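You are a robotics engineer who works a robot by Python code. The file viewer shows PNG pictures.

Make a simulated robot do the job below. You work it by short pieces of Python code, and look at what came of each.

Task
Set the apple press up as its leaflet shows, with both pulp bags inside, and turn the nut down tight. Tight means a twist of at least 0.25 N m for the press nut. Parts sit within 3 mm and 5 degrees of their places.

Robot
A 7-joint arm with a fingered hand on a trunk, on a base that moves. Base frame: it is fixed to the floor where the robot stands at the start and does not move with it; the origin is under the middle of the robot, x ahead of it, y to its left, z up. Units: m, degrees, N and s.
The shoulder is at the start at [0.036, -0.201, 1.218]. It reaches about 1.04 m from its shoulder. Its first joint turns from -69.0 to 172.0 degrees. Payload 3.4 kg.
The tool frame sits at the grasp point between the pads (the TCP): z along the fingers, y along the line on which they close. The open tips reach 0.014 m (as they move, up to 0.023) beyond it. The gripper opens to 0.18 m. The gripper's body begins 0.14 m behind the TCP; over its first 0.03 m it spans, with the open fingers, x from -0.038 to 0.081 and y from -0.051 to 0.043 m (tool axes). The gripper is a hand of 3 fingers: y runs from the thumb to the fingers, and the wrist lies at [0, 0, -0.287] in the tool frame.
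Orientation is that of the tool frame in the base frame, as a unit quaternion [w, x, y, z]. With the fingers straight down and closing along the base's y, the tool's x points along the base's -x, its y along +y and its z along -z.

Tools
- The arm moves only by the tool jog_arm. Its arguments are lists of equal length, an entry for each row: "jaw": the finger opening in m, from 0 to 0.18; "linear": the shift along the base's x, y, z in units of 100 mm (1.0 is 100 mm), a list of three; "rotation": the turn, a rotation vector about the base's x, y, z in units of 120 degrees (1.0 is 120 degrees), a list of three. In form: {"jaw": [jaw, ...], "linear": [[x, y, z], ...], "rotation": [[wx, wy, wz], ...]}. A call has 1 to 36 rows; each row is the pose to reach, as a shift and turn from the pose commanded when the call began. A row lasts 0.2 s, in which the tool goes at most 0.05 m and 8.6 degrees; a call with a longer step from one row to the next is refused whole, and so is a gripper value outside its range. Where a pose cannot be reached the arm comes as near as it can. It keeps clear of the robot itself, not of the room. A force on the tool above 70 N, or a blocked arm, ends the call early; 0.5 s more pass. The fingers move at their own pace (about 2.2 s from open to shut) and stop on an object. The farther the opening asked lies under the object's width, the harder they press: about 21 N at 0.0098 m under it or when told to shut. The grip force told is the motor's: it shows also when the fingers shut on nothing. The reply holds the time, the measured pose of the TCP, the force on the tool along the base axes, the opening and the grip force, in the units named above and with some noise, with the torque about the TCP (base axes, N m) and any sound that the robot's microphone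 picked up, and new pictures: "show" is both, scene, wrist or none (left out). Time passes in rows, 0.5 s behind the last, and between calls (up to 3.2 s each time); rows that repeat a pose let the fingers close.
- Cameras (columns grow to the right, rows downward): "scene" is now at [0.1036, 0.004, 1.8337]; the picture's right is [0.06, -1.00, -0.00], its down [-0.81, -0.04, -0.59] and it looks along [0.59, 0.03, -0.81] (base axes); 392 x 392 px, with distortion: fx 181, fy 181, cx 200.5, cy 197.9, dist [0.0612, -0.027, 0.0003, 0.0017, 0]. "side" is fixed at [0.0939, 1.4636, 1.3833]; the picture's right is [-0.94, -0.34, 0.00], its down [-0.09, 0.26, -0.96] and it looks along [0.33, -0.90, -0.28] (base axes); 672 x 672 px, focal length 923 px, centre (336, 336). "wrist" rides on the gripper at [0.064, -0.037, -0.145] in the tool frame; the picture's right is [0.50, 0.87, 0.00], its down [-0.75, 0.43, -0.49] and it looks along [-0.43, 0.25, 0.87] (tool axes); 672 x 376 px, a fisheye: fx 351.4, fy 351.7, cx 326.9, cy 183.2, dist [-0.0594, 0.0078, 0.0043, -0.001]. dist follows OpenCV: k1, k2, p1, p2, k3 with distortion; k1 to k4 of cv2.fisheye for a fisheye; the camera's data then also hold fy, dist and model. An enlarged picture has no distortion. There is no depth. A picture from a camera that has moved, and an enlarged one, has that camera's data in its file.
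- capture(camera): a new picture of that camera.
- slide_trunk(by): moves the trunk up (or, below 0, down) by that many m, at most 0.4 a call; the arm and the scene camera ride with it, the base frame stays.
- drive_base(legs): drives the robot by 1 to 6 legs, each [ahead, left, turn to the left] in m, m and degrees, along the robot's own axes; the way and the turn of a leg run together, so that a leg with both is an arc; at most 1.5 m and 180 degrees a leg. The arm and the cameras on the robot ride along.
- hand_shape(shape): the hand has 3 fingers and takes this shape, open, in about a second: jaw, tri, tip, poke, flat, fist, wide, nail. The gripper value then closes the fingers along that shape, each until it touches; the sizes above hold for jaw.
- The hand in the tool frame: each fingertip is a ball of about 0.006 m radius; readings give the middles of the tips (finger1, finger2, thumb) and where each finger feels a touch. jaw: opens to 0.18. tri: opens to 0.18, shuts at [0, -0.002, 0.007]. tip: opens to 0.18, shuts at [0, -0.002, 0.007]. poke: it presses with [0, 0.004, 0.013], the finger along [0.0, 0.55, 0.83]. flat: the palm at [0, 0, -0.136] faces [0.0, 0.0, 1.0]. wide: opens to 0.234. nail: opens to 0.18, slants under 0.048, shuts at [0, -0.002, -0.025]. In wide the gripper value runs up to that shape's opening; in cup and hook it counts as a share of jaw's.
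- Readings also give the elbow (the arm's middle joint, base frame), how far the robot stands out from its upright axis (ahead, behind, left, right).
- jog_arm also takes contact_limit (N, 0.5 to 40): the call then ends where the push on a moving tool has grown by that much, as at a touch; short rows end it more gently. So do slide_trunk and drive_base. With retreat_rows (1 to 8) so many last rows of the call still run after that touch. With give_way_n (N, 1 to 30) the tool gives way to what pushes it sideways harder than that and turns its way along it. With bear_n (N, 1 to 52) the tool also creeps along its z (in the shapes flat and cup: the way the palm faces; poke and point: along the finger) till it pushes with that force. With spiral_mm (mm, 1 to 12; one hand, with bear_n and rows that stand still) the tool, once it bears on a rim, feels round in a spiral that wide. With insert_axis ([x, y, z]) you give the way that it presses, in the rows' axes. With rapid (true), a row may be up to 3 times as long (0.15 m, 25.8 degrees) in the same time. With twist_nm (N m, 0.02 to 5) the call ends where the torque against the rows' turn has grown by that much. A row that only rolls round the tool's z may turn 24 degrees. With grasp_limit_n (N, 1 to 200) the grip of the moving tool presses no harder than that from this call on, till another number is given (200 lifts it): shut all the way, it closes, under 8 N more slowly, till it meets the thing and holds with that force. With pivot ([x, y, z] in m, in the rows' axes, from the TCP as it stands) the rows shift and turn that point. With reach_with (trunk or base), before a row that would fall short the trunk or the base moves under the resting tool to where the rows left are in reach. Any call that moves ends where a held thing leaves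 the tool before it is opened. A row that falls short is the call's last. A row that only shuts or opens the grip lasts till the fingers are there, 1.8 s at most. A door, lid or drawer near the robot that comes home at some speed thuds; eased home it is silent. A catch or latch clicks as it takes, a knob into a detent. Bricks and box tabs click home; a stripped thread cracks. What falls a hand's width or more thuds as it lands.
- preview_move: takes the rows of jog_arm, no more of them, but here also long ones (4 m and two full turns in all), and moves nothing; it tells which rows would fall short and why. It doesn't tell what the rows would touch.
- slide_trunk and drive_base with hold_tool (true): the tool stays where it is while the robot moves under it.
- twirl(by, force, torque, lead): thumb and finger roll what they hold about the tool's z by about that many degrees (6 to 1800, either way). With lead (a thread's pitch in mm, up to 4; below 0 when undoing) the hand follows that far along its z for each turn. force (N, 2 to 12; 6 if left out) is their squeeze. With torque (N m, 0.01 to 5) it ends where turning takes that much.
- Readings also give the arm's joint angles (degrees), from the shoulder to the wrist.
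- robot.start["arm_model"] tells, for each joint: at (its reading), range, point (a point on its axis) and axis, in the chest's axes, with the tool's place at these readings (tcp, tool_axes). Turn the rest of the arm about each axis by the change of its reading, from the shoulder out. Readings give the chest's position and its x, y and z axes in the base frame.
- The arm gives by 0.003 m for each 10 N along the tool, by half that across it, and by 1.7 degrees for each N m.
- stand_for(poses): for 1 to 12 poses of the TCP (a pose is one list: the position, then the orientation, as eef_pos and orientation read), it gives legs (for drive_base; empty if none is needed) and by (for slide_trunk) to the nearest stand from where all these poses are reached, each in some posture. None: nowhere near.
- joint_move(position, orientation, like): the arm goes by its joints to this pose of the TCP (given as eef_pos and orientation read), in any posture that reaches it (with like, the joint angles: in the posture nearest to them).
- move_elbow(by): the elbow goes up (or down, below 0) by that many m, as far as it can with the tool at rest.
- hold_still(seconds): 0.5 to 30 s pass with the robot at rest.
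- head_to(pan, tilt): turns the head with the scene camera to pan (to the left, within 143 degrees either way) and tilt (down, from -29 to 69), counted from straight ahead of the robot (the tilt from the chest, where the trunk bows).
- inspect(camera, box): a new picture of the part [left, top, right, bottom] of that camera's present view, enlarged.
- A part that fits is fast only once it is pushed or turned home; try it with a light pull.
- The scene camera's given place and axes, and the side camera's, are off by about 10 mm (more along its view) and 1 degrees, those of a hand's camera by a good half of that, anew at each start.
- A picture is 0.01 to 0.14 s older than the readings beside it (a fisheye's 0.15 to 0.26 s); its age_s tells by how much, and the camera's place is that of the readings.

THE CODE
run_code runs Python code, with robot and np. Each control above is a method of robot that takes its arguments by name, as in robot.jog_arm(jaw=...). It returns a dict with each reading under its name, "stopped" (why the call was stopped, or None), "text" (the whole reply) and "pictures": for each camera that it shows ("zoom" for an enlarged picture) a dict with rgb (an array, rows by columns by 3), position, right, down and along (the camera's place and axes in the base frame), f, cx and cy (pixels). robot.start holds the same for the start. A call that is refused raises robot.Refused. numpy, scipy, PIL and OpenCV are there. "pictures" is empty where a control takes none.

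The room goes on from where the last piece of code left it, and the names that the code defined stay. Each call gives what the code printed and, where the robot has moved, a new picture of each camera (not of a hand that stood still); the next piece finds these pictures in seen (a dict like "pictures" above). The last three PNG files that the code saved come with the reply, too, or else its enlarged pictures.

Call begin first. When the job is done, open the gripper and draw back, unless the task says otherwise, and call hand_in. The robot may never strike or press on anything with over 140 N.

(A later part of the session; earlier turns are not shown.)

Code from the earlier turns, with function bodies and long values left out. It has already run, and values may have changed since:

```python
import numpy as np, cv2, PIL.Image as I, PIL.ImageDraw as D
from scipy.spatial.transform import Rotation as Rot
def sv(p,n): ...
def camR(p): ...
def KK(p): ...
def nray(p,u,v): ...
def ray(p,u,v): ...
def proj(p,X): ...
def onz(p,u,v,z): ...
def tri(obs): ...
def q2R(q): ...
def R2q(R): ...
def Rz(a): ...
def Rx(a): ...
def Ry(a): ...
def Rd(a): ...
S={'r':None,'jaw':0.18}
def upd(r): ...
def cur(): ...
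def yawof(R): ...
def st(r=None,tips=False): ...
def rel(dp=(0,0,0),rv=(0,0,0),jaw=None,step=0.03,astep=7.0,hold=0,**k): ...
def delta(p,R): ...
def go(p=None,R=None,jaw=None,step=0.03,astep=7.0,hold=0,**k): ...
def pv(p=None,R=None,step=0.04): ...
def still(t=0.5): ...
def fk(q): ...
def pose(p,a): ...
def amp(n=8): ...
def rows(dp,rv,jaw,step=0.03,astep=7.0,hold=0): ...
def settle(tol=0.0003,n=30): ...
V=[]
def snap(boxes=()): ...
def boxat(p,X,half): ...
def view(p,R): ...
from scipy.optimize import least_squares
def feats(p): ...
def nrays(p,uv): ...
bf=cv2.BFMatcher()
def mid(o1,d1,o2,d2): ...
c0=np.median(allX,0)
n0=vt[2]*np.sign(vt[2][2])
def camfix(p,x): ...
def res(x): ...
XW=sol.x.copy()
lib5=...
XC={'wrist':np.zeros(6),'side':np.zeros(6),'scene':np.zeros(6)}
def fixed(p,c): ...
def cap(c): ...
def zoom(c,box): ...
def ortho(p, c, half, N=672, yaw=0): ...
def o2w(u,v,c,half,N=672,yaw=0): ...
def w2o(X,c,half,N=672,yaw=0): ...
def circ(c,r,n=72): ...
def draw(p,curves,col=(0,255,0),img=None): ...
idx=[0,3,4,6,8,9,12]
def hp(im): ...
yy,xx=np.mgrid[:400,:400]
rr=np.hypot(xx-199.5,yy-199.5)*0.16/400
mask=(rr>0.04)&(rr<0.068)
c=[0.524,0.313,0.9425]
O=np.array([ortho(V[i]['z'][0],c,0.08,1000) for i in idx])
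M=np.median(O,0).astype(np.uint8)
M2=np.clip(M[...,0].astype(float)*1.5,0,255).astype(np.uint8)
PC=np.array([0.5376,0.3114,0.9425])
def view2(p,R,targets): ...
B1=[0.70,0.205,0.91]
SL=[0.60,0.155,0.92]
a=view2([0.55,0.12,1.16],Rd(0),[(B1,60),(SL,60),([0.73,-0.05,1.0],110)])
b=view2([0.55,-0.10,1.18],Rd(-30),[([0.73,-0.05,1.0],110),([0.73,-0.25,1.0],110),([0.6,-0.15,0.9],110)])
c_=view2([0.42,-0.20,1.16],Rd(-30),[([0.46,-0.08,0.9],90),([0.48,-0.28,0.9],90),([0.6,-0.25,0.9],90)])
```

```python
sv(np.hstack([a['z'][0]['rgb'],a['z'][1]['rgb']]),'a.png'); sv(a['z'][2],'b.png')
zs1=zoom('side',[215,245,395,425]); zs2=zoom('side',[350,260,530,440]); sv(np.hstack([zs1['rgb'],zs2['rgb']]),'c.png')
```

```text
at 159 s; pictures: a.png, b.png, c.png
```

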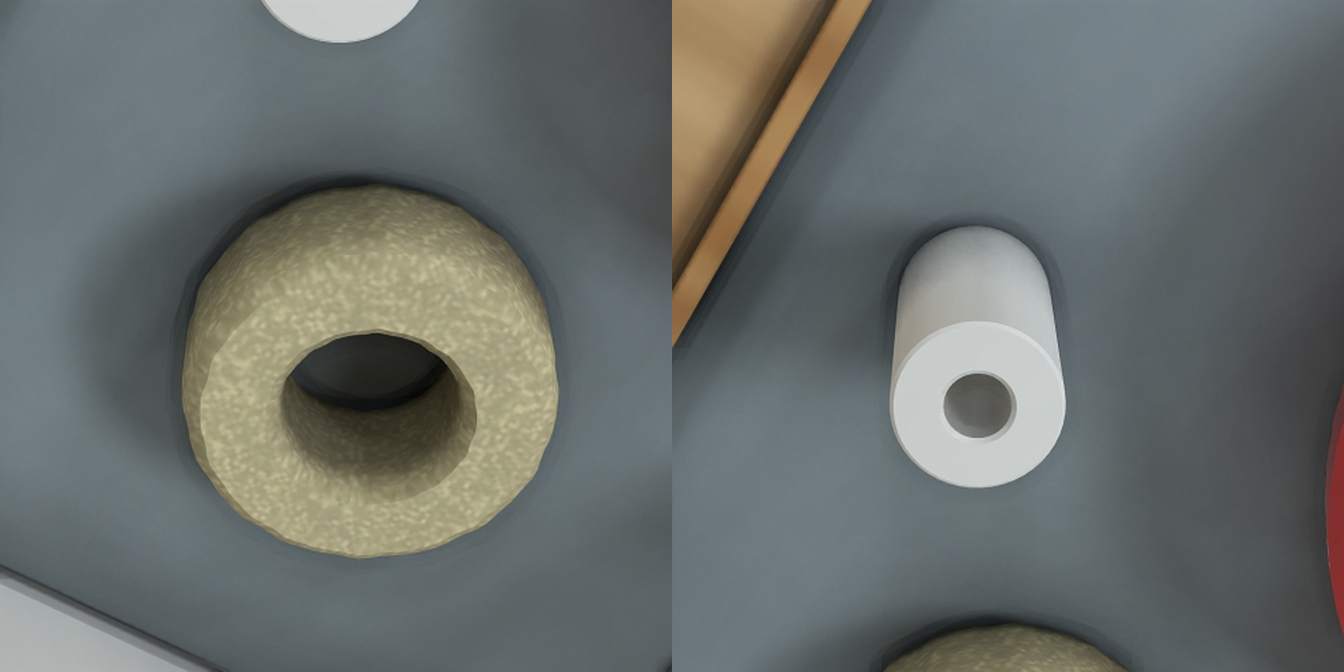

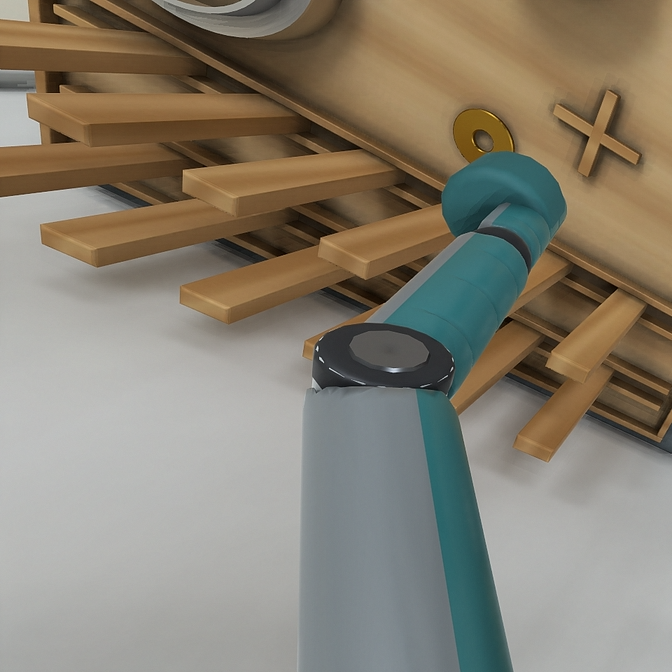

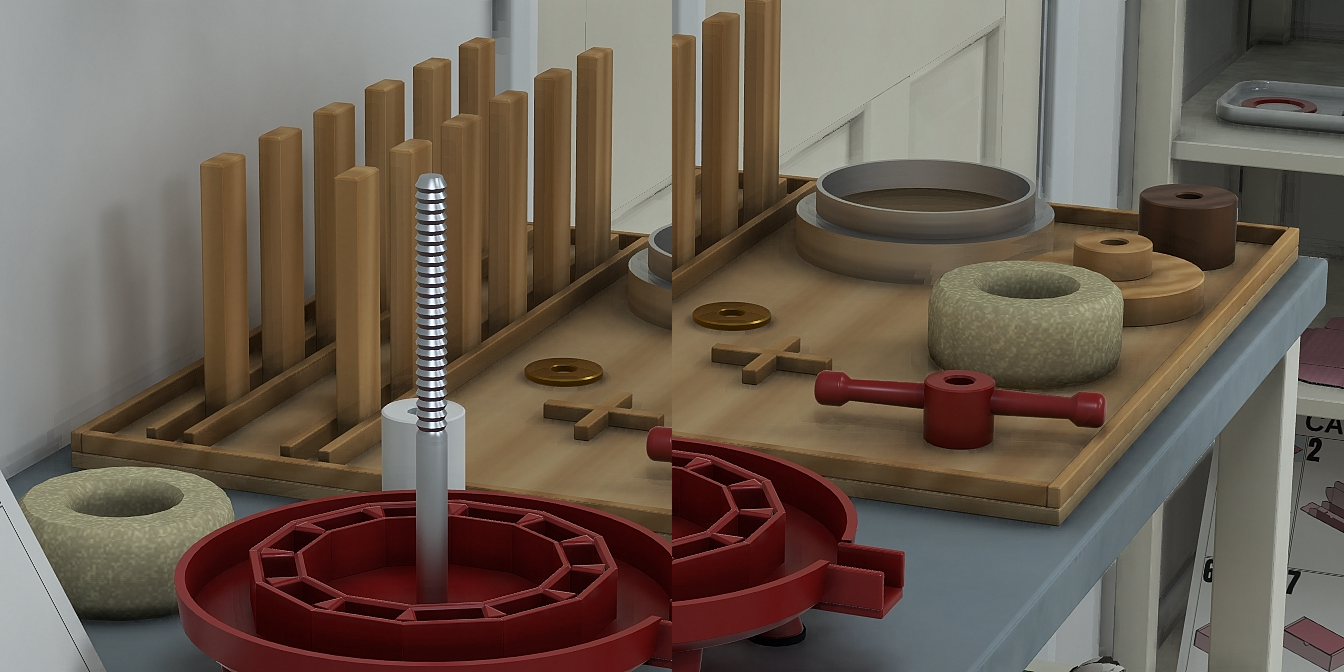

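```python
A2=a['z'][2]; B0_,B1_,B2_=b['z']; C0_,C1_,C2_=c_['z']
T={'F0':[(B0_,478,252),(A2,567,367)],'B0':[(B0_,444,381),(A2,533,448)],'F2':[(B0_,172,243),(A2,342,258)],'F3':[(B1_,550,240),(A2,209,192)],'F4':[(B1_,416,236),(A2,58,120)],'B3':[(B1_,556,354),(A2,204,305)],'B4':[(B1_,434,351),(A2,70,245)],'wash':[(B2_,434,401),(A2,483,140)],
 'sleeve':[(a['z'][1],307,404),(V[12]['w'],174,126),(V[9]['w'],1000-672,648-376),(V[0]['w'],168.5,112.5)]}
W3={}
for k,o in T.items():
    W3[k],e=tri(o); print(k,W3[k],e)
W3['sp']=np.array([0.5380,0.3116,1.0933])
so={'F0':(357,171),'B0':(223,158),'F2':(461,118),'F3':(508,95),'F4':(553,72),'B3':(385,84),'B4':(432,62),'wash':(563,368),'sleeve':(423,410),'sp':(430,176)}
# leaflet points
nL=Rot.from_rotvec([XW[6],XW[7],0]).apply(n0); cL=c0+nL*XW[8]
e1=np.cross([0,0,1],nL);e1/=np.linalg.norm(e1);e2=np.cross(nL,e1)
def rect(p,N=900,h=0.22):
    g=(np.arange(N)-(N-1)/2)*2*h/N;U,Wv=np.meshgrid(g,g);X=cL+U[...,None]*e1+Wv[...,None]*e2
    uv=proj(p,X.reshape(-1,3)).astype(np.float32).reshape(N,N,2); return cv2.remap(p['rgb'],uv[...,0],uv[...,1],cv2.INTER_CUBIC),X
zl=zoom('side',[0,260,260,520]); ra,XX=rect(zl); LP=[];LU=[]
fa=feats({'rgb':ra})
for i in (1,7,10):
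    rb,_=rect(V[i]['z'][1]); fb=feats({'rgb':rb})
    m=[x for x,y in bf.knnMatch(fa[1],fb[1],k=2) if x.distance<0.7*y.distance]
    u1=fa[0][[x.queryIdx for x in m]];u2=fb[0][[x.trainIdx for x in m]]; H,inl=cv2.findHomography(u1,u2,cv2.RANSAC,2.0); inl=inl[:,0]>0; print(inl.sum())
    f=lambda u: cL+((u[:,0]-449.5)*0.44/900)[:,None]*e1+((u[:,1]-449.5)*0.44/900)[:,None]*e2
    LP.append(f(u2[inl])); LU.append(proj(zl,f(u1[inl])))
LP=np.vstack(LP);LU=np.vstack(LU)
def rawp(p,x):
    o,R=p['raw']; q=dict(p); q['position']=o+R@x[3:6]; R=R@Rot.from_rotvec(x[:3]).as_matrix(); q['right'],q['down'],q['along']=R.T; return q
def rs(x):
    return np.r_[np.concatenate([proj(rawp(zs1,x),W3[k])[0]-so[k] for k in so]),((proj(rawp(zl,x),LP)-LU)*np.sqrt(10/len(LP))).ravel(),x[3:]/0.02]
so_=least_squares(rs,np.zeros(6),x_scale=0.01); print(np.degrees(so_.x[:3]),so_.x[3:],so_.fun[:20].round(1),np.std(so_.fun[20:-3])/np.sqrt(10/len(LP)))
XC['side']=so_.x.copy(); zs1=rawp(zs1,so_.x); zs2=rawp(zs2,so_.x)
for k,o in {'nut':[(zs2,287,380),(C0_,548,430)],'bag2':[(zs2,356,283),(C0_,252,436)],'boss':[(zs2,442,242),(C1_,544,330)],'block':[(zs2,517,195),(C1_,266,278)],'hoop':[(zs2,254,185),(C2_,268,306)],'bag1':[(zs1,127,497),(a['z'][0],377,413)]}.items():
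    W3[k],e=tri(o); print(k,W3[k],e)
```

```text
F0 [0.6882 0.0148 1.0183] [0.0002 0.0002]
B0 [0.7596 0.0121 1.0162] [0.0003 0.0003]
F2 [ 0.6845 -0.1092  1.0168] [0.0002 0.0002]
F3 [ 0.6817 -0.1709  1.0167] [0.0005 0.0005]
F4 [ 0.6802 -0.2332  1.0159] [0.0003 0.0003]
B3 [ 0.753  -0.1742  1.0157] [0.0004 0.0004]
B4 [ 0.7509 -0.2366  1.0149] [0.0009 0.0009]
wash [ 0.6317 -0.1154  0.8892] [0.0001 0.0001]
sleeve [0.6041 0.1495 0.9472] [0.0004 0.0008 0.0016 0.0011]
331
354
283
[-0.1553 -0.8158 -0.1832] [ 0.0063 -0.0043 -0.0091] [ 3.3 -3.6  0.8  0.1  0.5 -0.4  1.  -1.1 -1.2  0.7 -1.5  0.4 -1.6  1.9  0.4  1.1 -0.1  1.4 -2.  -0.4] 1.0285079714573435
nut [0.4728 0.0269 0.914 ] [0.0006 0.0006]
bag2 [ 0.4719 -0.0947  0.9266] [0.0014 0.0014]
boss [ 0.4585 -0.2155  0.9177] [0.0002 0.0002]
block [ 0.4396 -0.3096  0.9213] [0.0003 0.0003]
hoop [ 0.5764 -0.2772  0.922 ] [0.0004 0.0004]
bag1 [0.7106 0.2224 0.9186] [0. 0.]
at 159 s; pictures: 201_zoom.png
```

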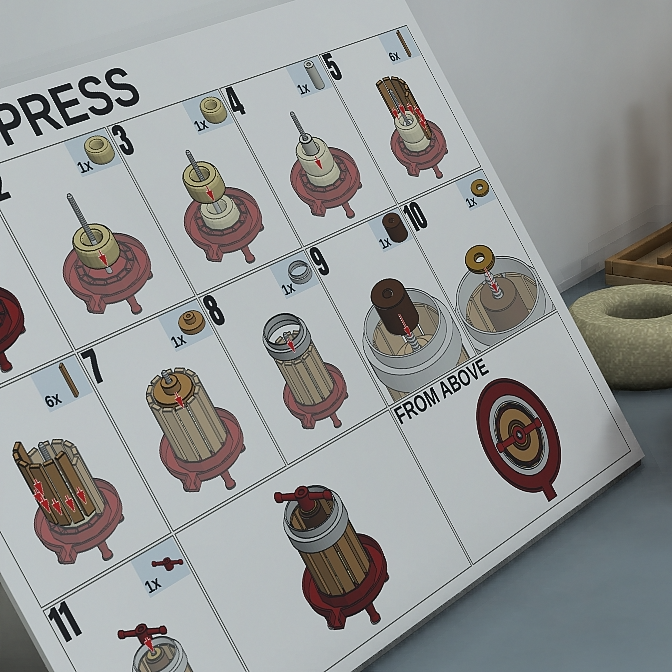

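```python
def grid(im,half,step=0.01):
    im=im.copy();N=im.shape[0]; s=N/(2*half)
    for k in range(-int(half/step),int(half/step)+1):
        u=int(round((N-1)/2+k*step*s))
        for j in range(-int(half/step),int(half/step)+1):
            v=int(round((N-1)/2+j*step*s))
            if 0<=u<N and 0<=v<N: cv2.circle(im,(u,v),2 if (k==0 or j==0) else 1,(0,255,255) if (k==0 or j==0) else (0,0,255),-1)
    return im
ts=[(a['z'][0],'bag1',0.06),(C0_,'bag2',0.06),(a['z'][1],'sleeve',0.03),(C1_,'boss',0.06),(C1_,'block',0.04),(C2_,'hoop',0.08),(B2_,'wash',0.03),(C0_,'nut',0.07),(B0_,'F2',0.03)]
ims_=[grid(ortho(p,W3[k],h,440),h) for p,k,h in ts]
sv(np.vstack([np.hstack(ims_[i:i+3]) for i in (0,3,6)]),'a.png')
rb,_=rect(V[1]['z'][1],1300,0.2); sv(rb[::-1,::-1] if e2[2]>0 else rb,'b.png')
```

```text
at 159 s; pictures: a.png, b.png
```

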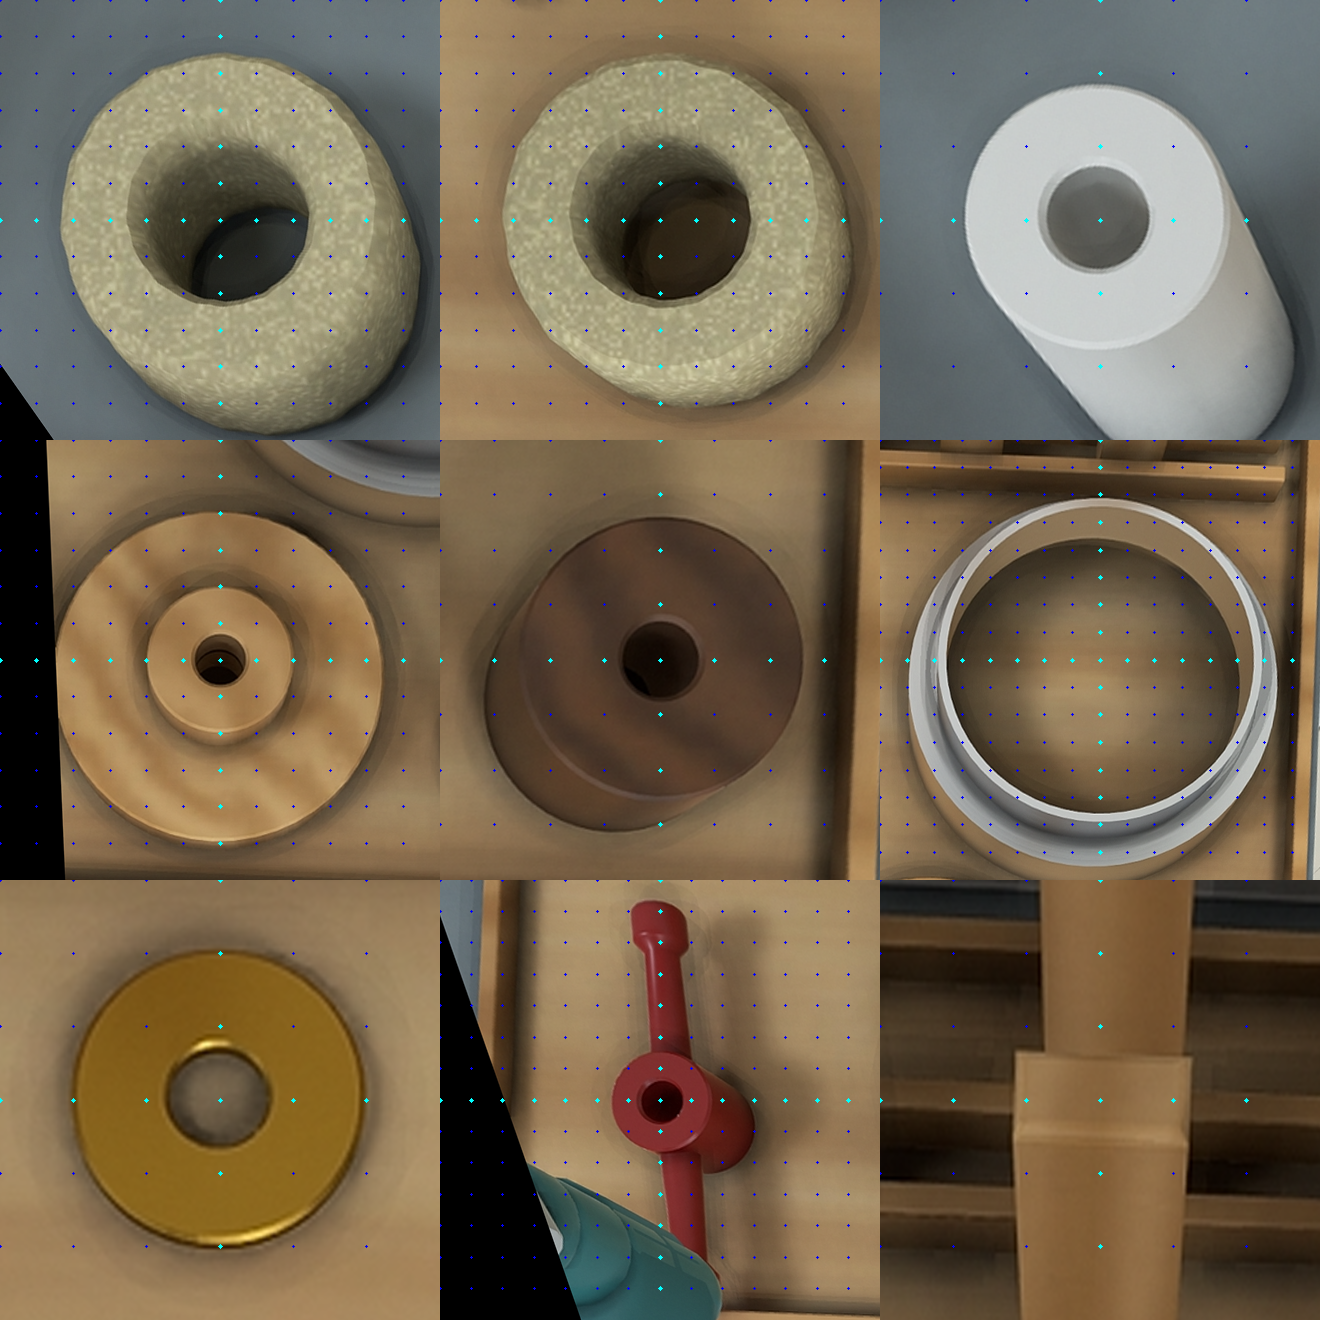

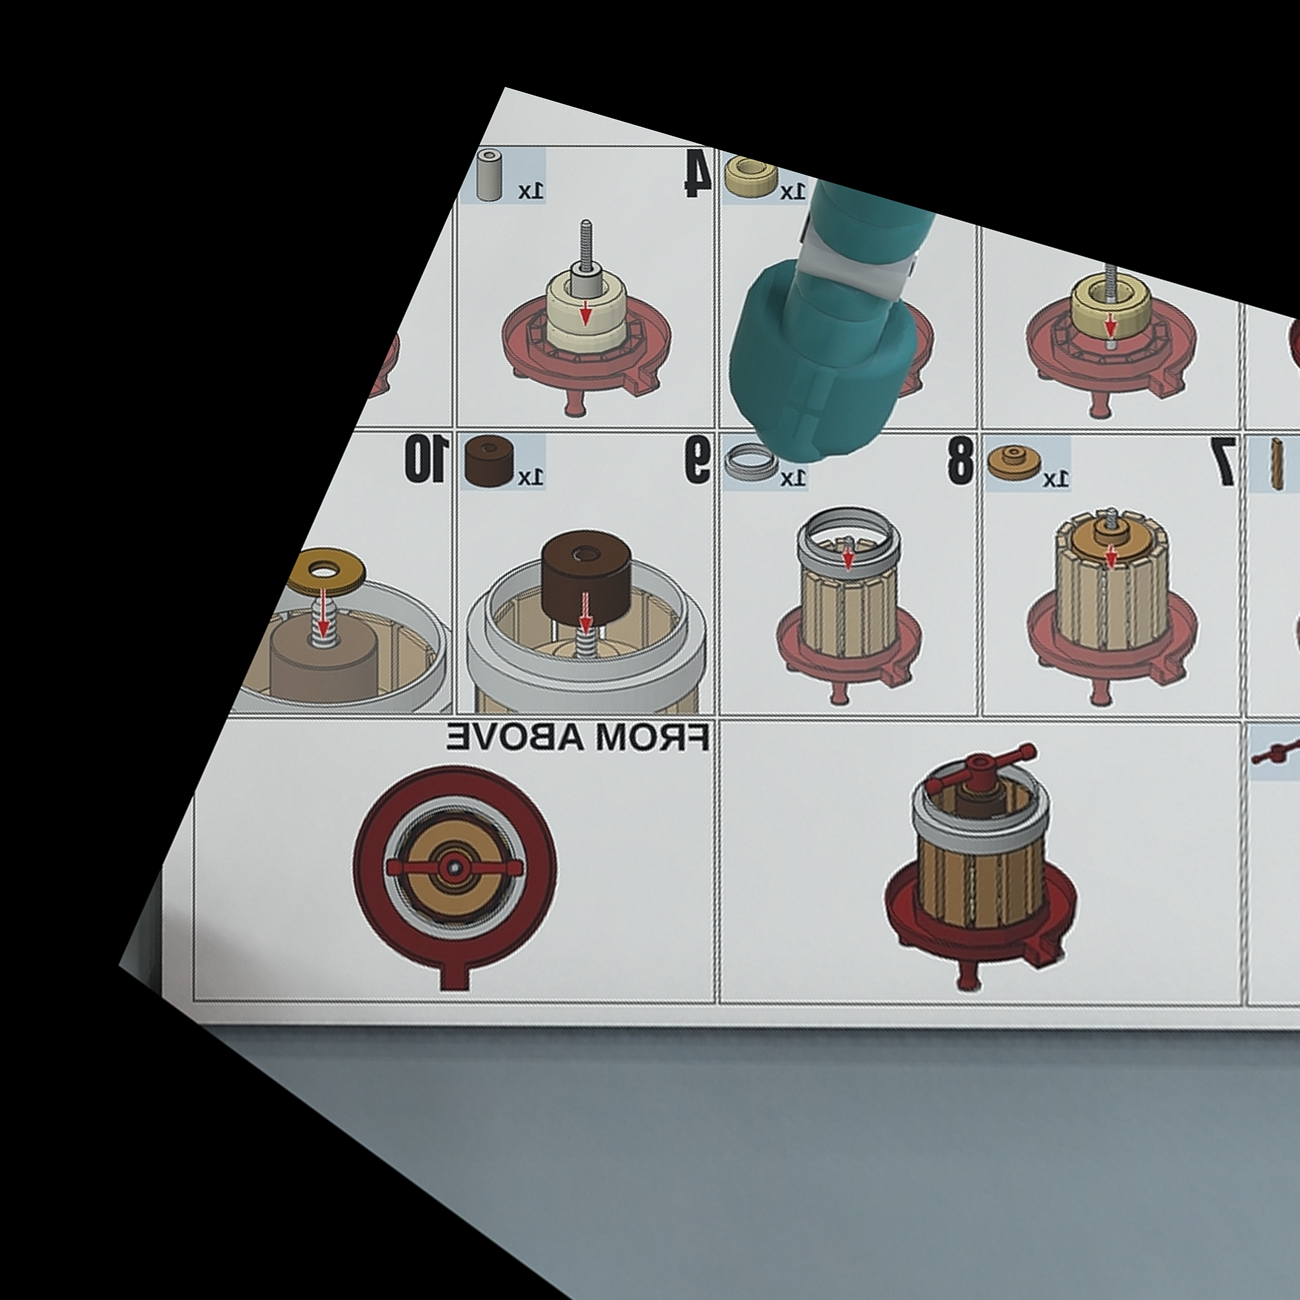

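```python
go([0.52,0.05,1.19],Rd(-10),step=0.025); go([0.47,0.42,1.19],Rd(20),step=0.025); settle(); st(); print(S['r']['chest position'])
def handshot(half=0.11,dz=0.05):
    p,R=cur(); s=cap('side'); X=p-R[:,2]*dz; h=half*s['f']/np.linalg.norm(X-s['position']); return zoom('side',boxat(s,X,h))
H=[];Wm=[]
for g in (0.12,0.09,0.04,0.012,0.0):
    r=rel(jaw=g,hold=2); r=still(0.5); print(g,r['finger_gap'],r['grasp_force'],r['fingertips']); H.append(handshot()['rgb']); Wm.append(cap('wrist')['rgb'])
sv(np.vstack([np.hstack([H[1],H[2]]),np.hstack([H[3],H[4]])]),'a.png'); sv(np.vstack([np.hstack([Wm[1],Wm[2]]),np.hstack([Wm[3],Wm[4]])]),'b.png')
```

```text
t 169.7 pos [0.471, 0.4188, 1.1926] yaw 19.9 z [ 0.005 -0.005 -1.   ] F [-0.5, 0.2, -0.8] T [-0.02, 0.01, 0.0] gap 0.1799 gf 0.0 stop None
   q [101.7, 21.8, -82.2, 93.2, 100.9, -101.7, -2.2] {'mean force': [-0.06, 0.02, -0.46]}
[-0.0103, 0.101, 1.3275]
0.12 0.1195 0.0 [[0.0562, 0.0332, 0.0066], [-0.0563, 0.0331, 0.0071], [0.0004, -0.0671, 0.0074]]
0.09 0.0888 0.2 [[0.0446, 0.0264, 0.0061], [-0.0437, 0.026, 0.0069], [0.0001, -0.0505, 0.0062]]
0.04 0.0391 0.1 [[0.0227, 0.0126, 0.0086], [-0.0234, 0.0127, 0.0084], [-0.0001, -0.0282, 0.0071]]
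0.012 0.0117 0.1 [[0.0108, 0.0064, 0.0066], [-0.0111, 0.006, 0.0073], [-0.0003, -0.0128, 0.0067]]
0.0 0.0001 21.2 [[0.0045, 0.0033, 0.007], [-0.0029, 0.0028, 0.0064], [0.0001, -0.0026, 0.0053]]
at 180 s; pictures: scene, wrist, side, a.png, b.png
```

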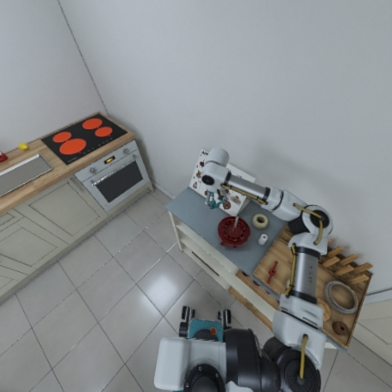

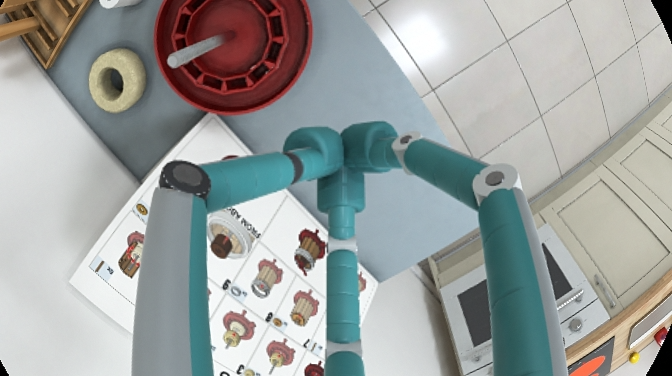

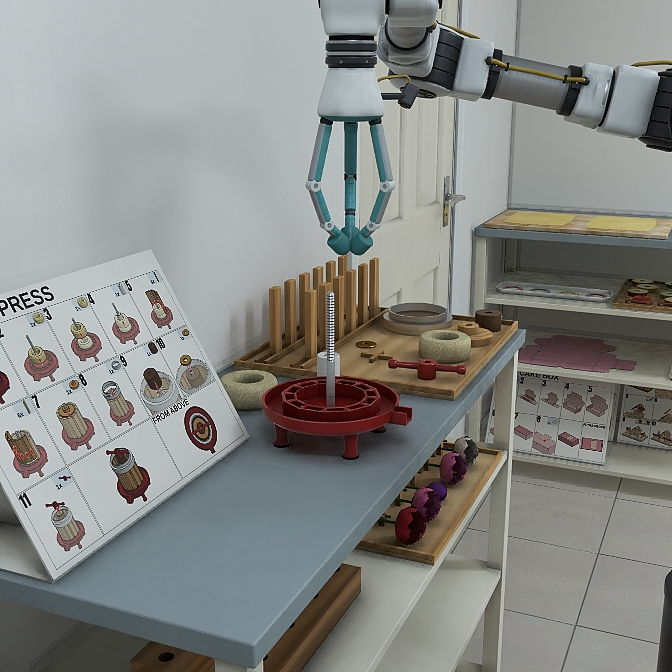

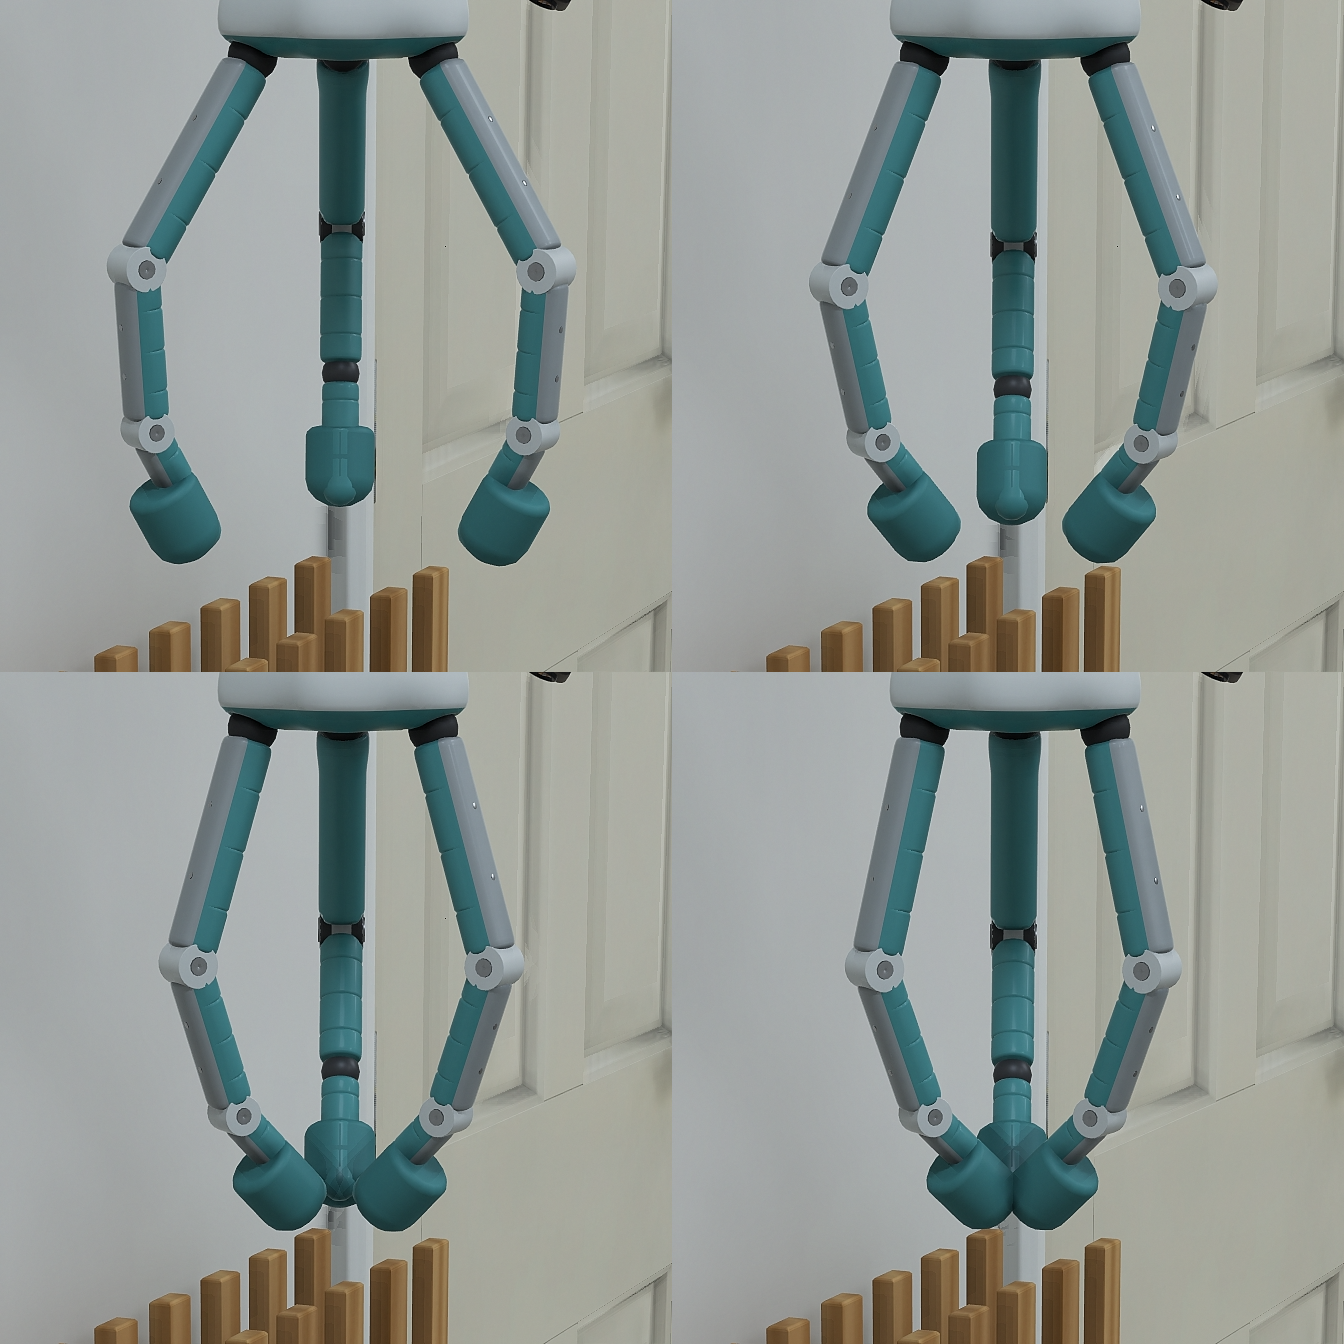

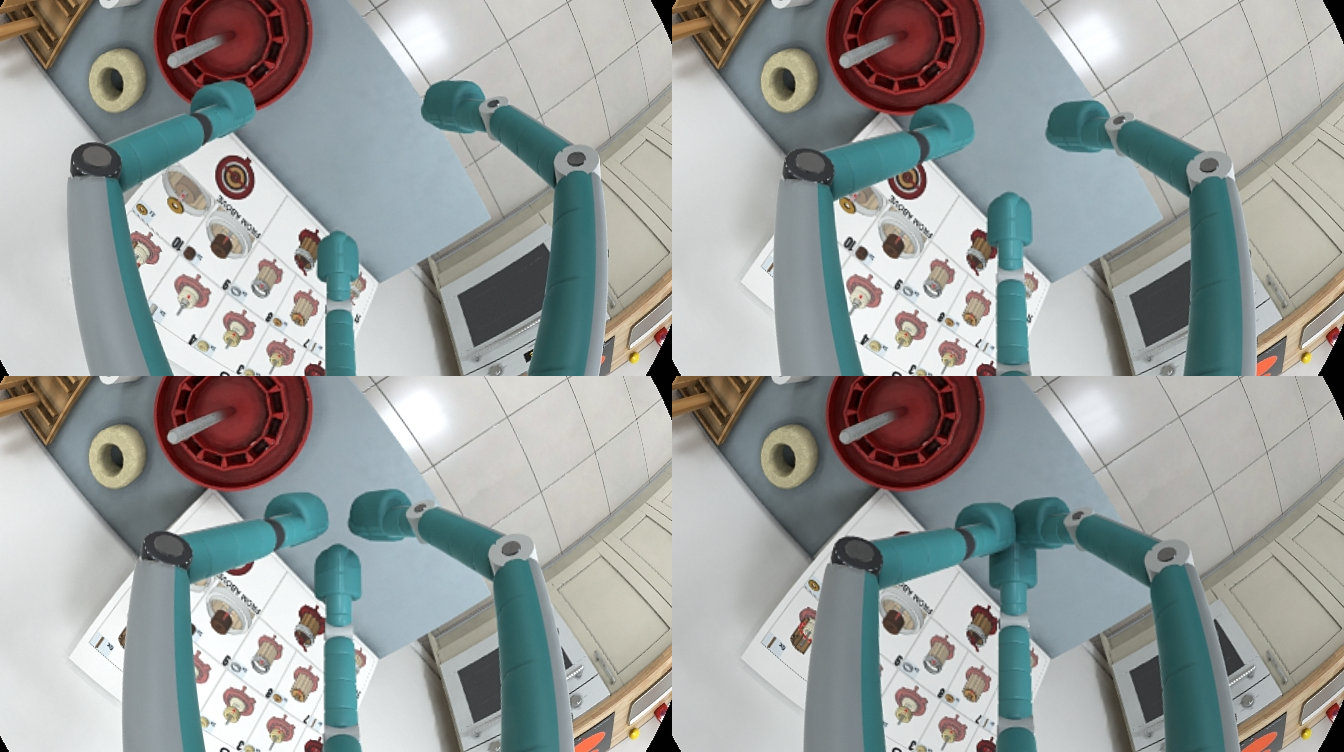

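```python
H=[]
for sh in ('tip','nail'):
    r=upd(robot.hand_shape(shape=sh)); print(sh,r['finger_gap'],r['fingertips'])
    for g in (0.046,0.014):
        r=rel(jaw=g,hold=2); r=still(0.5); print(g,r['finger_gap'],r['grasp_force'],r['fingertips']); H.append(handshot()['rgb'])
sv(np.vstack([np.hstack([H[0],H[1]]),np.hstack([H[2],H[3]])]),'a.png')
r=upd(robot.hand_shape(shape='tri')); S['jaw']=0.18
for g in (0.046,0.014):
    r=rel(jaw=g,hold=2); r=still(0.5); print(g,r['finger_gap'],r['grasp_force'],r['fingertips'])
r=upd(robot.hand_shape(shape='jaw')); S['jaw']=0.18; st()
```

```text
tip 0.1789 [[0.0779, 0.0447, 0.0104], [-0.0776, 0.0454, 0.0098], [-0.0003, -0.0931, 0.0088]]
0.046 0.0456 0.0 [[0.025, 0.0152, 0.007], [-0.025, 0.0132, 0.0074], [0.0005, -0.0293, 0.0069]]
0.014 0.0141 0.1 [[0.0119, 0.0062, 0.0075], [-0.0109, 0.0071, 0.0062], [-0.0003, -0.0128, 0.0068]]
nail 0.1781 [[0.0841, 0.0483, 0.0073], [-0.0829, 0.0476, 0.0072], [0.0002, -0.0961, 0.0072]]
0.046 0.0458 0.1 [[0.0261, 0.0148, -0.0254], [-0.0264, 0.0149, -0.0248], [0.0002, -0.0287, -0.0237]]
0.014 0.0137 0.0 [[0.0108, 0.0059, -0.025], [-0.0112, 0.0071, -0.0255], [0.0, -0.0138, -0.0242]]
0.046 0.0454 0.1 [[0.0259, 0.0152, 0.0065], [-0.0253, 0.0137, 0.0073], [-0.0002, -0.0301, 0.0078]]
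0.014 0.0143 0.0 [[0.0122, 0.0074, 0.0072], [-0.0121, 0.0071, 0.007], [-0.0007, -0.0132, 0.0066]]
t 198.8 pos [0.471, 0.4188, 1.1926] yaw 19.9 z [ 0.005 -0.005 -1.   ] F [0.3, 0.1, -0.3] T [0.02, -0.01, 0.02] gap 0.1787 gf 0.0 stop None
   q [101.7, 21.8, -82.2, 93.2, 100.9, -101.7, -2.2] {}
at 199 s; pictures: scene, wrist, side, a.png
```

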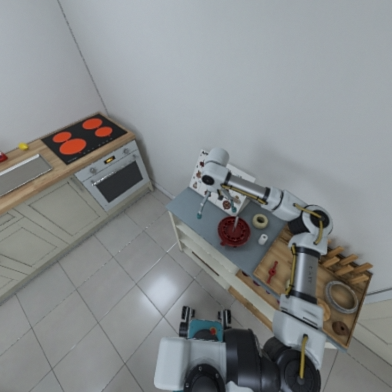

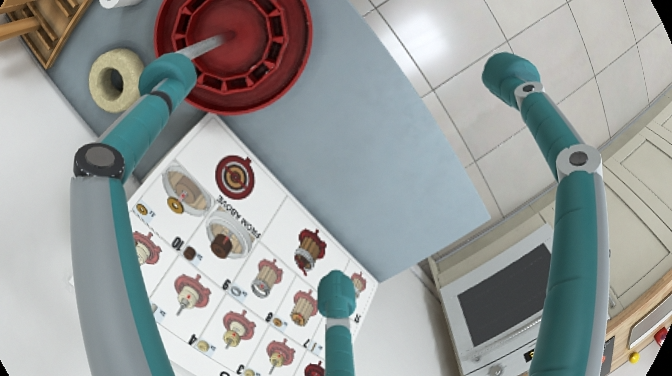

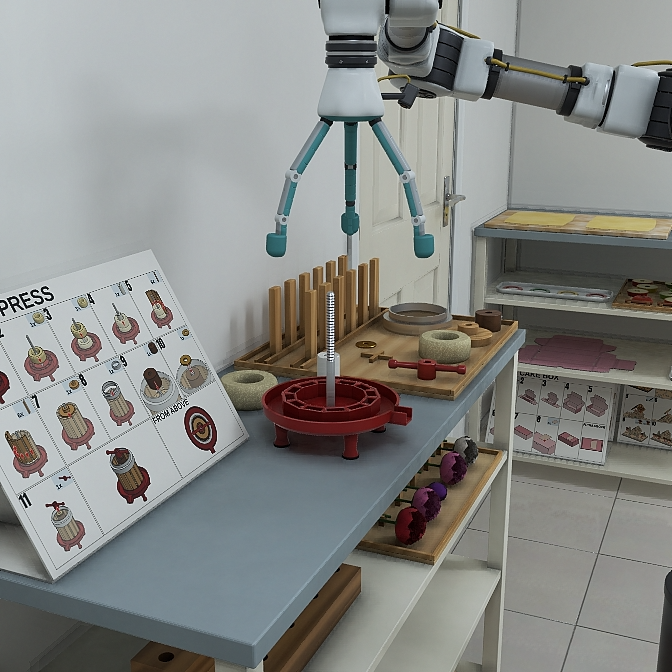

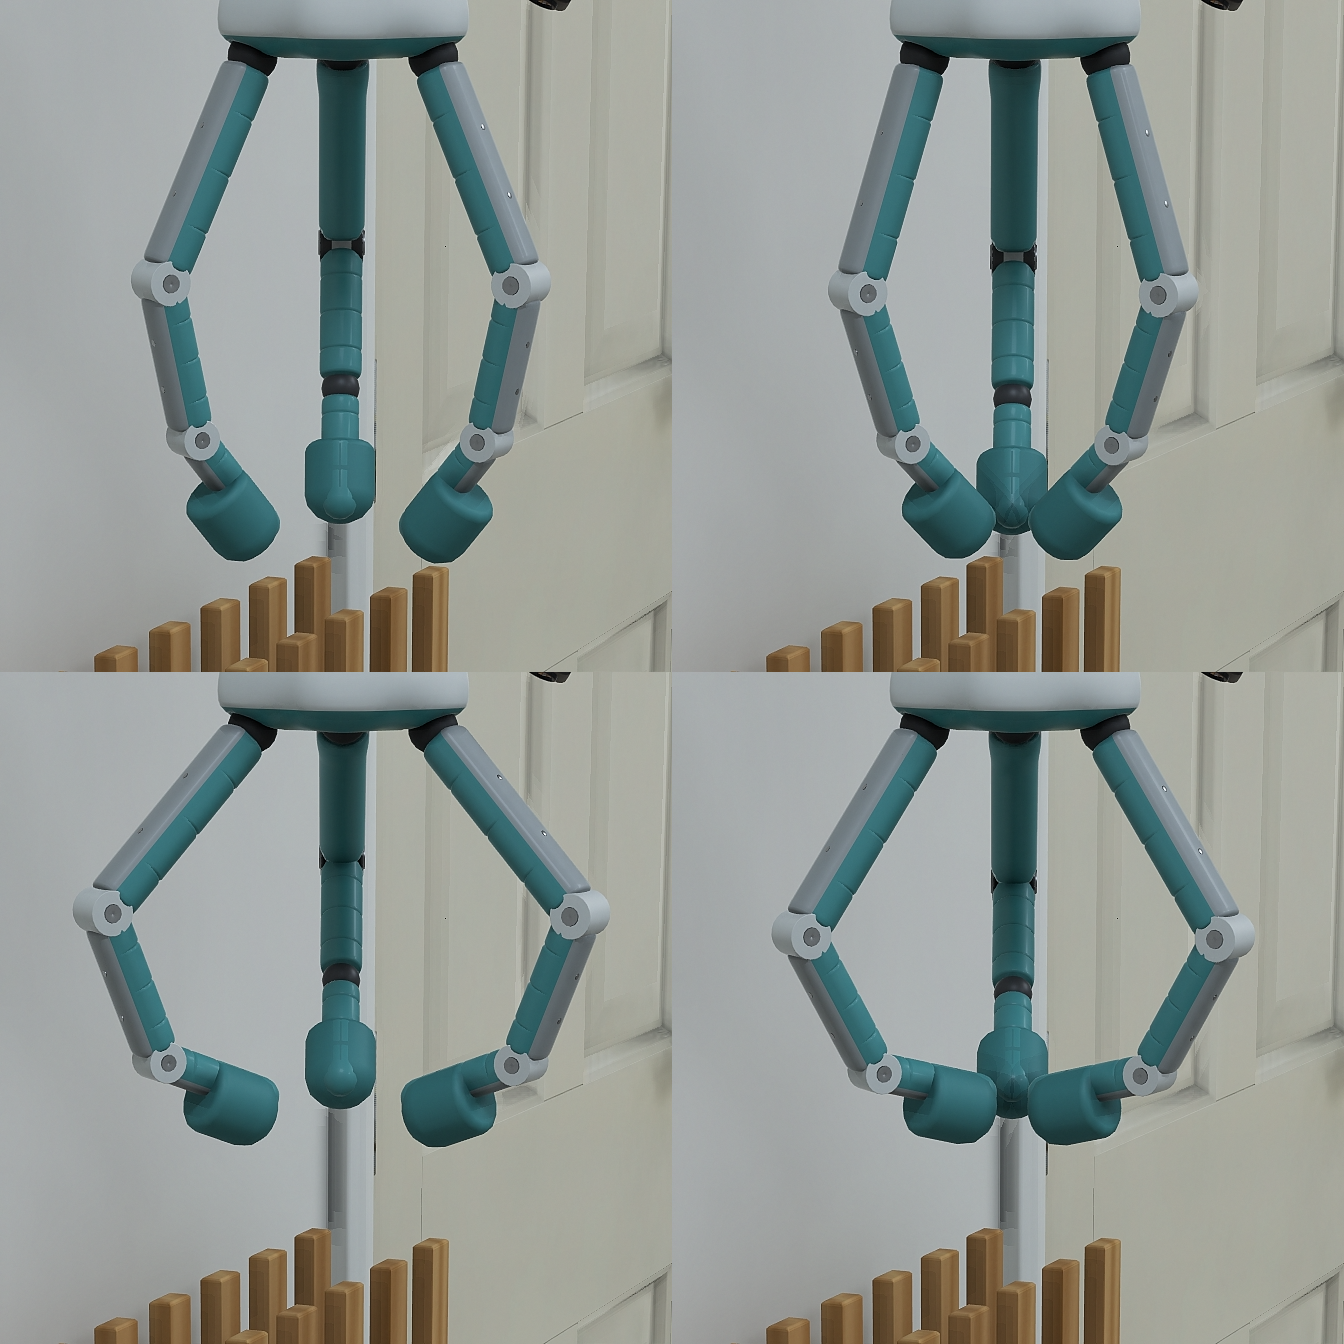

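```python
def onplane(p,u,v,c,n):
    o,d=ray(p,u,v); return o+d*((c-o)@n)/(d@n)
s=cap('side')
print('leaflet corners',onplane(s,150,250,cL,nL),onplane(s,248,436,cL,nL))
print('table back',onz(a['z'][0],0,570,0.877),onz(a['z'][0],190,670,0.877))
def zaxis(p,u,v,xy):
    o,d=ray(p,u,v); t=((np.array(xy[:2])-o[:2])@d[:2])/(d[:2]@d[:2]); X=o+d*t; return X
print('floor',zaxis(V[12]['z'][0],325,349,PC),zaxis(V[8]['z'][0],418,380,PC),zaxis(V[4]['z'][0],305,308,PC))
lib6='''
def goto(p=None,R=None,jaw=None,step=0.025,astep=6,tol=0.0004,it=3,**k):
    r=go(p,R,jaw,step,astep,**k)
    if r['stopped']: print('STOP',r['stopped']); return r
    r=settle()
    for i in range(it):
        dp,rv=delta(p,R)
        if np.linalg.norm(dp)<tol and np.degrees(np.linalg.norm(rv))<0.25: break
        if np.linalg.norm(dp)>0.006 or np.degrees(np.linalg.norm(rv))>3: print('FAR OFF',dp,np.degrees(rv),r['joint angles']); break
        r=rel(dp,np.degrees(rv),hold=1); r=still(0.5)
    return r
def grip(g,lim=None,hold=3):
    k={} if lim is None else dict(grasp_limit_n=lim)
    r=rel(jaw=g,hold=hold,**k); return r
def sideshot(X,half):
    s=cap('side'); X=np.array(X); return zoom('side',boxat(s,X,half*s['f']/np.linalg.norm(X-s['position'])))
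def wristshot(X,h=70):
    return zoom('wrist',boxat(cap('wrist'),X,h))
'''
exec(lib6); open('lib6.py','w').write(lib6)
bag1=np.array([0.7108,0.2232,0.9186])
go([0.58,0.26,1.17],Rd(0),jaw=0.115,step=0.025); goto([bag1[0],bag1[1],1.0],Rd(0)); st()
```

```text
leaflet corners [0.7916 0.3601 1.1437] [0.6436 0.3644 0.8843]
table back [0.8337 0.1726 0.877 ] [0.8401 0.2369 0.877 ]
floor [0.5371 0.3122 0.9254] [0.5383 0.312  0.9263] [0.5382 0.3108 0.9239]
t 209.0 pos [0.7104, 0.2234, 0.9986] yaw -0.2 z [-0.    -0.004 -1.   ] F [0.6, 0.3, -0.4] T [0.0, 0.01, 0.03] gap 0.116 gf 0.1 stop None
   q [87.2, 43.5, -90.2, 80.7, 87.7, -87.5, -17.8] {'mean force': [0.01, 0.33, -0.12]}
at 209 s; pictures: scene, wrist, side
```

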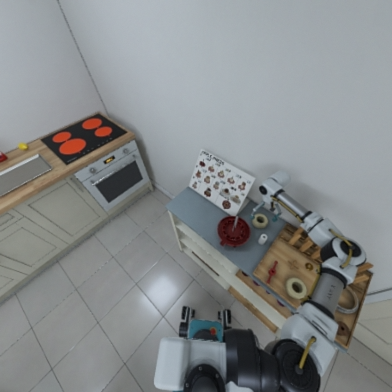

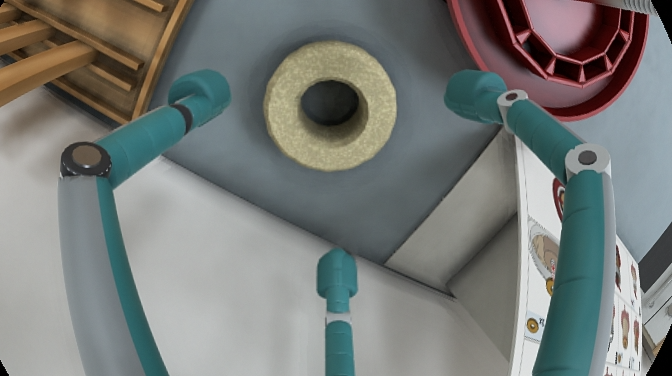

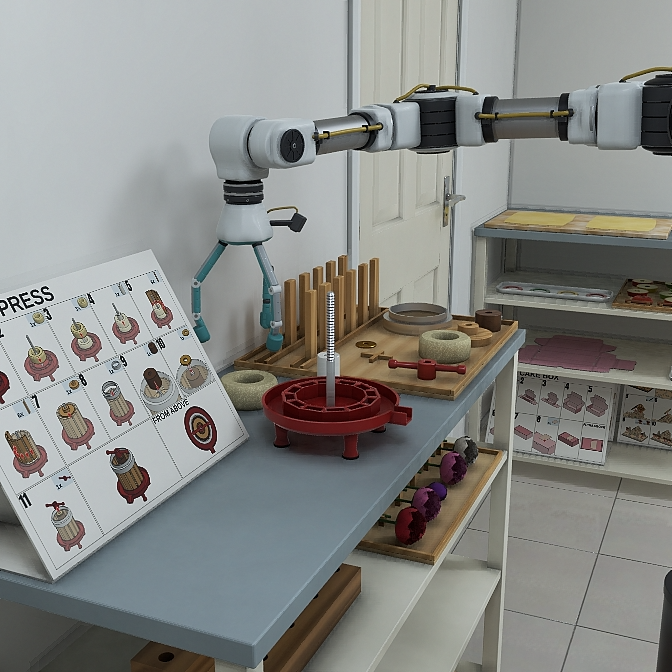

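```python
z=wristshot(bag1,85); sv(grid(ortho(z,bag1,0.06),0.06),'a.png')
for i in range(3):
    r=still(0.5); print(r['eef_pos'])
for d in (0.001,0.001,-0.001,-0.001,-0.001):
    r=rel([0,0,d],hold=1); print(d,r['eef_pos'],still(0.5)['eef_pos'],still(1.0)['eef_pos'])
for d in (0.001,0.001,-0.001,-0.001):
    r=rel([d,0,0],hold=1); print(d,r['eef_pos'],still(0.5)['eef_pos'],still(1.0)['eef_pos'])
```

```text
[0.7104, 0.2235, 0.9986]
[0.7104, 0.2235, 0.9986]
[0.7104, 0.2235, 0.9986]
0.001 [0.7103, 0.2229, 0.9993] [0.7104, 0.223, 0.9991] [0.7104, 0.2229, 0.999]
0.001 [0.7114, 0.2224, 1.0009] [0.7115, 0.2224, 1.0014] [0.7114, 0.2225, 1.0013]
-0.001 [0.7117, 0.2225, 1.0008] [0.7117, 0.2225, 1.0007] [0.7117, 0.2225, 1.0008]
-0.001 [0.7117, 0.2236, 1.0003] [0.7117, 0.2236, 1.0002] [0.7116, 0.2236, 1.0002]
-0.001 [0.7119, 0.2235, 0.9998] [0.7114, 0.2228, 0.998] [0.7113, 0.2228, 0.9981]
0.001 [0.7116, 0.2227, 0.9978] [0.7119, 0.2227, 0.9977] [0.7123, 0.2223, 0.9982]
0.001 [0.7123, 0.2223, 0.9982] [0.7123, 0.2223, 0.9982] [0.7123, 0.2223, 0.9982]
-0.001 [0.7123, 0.2223, 0.9982] [0.7123, 0.2223, 0.9982] [0.7123, 0.2223, 0.9982]
-0.001 [0.7103, 0.2232, 0.9985] [0.7103, 0.2231, 0.9988] [0.7103, 0.2231, 0.9988]
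at 229 s; pictures: scene, wrist, side, a.png
```

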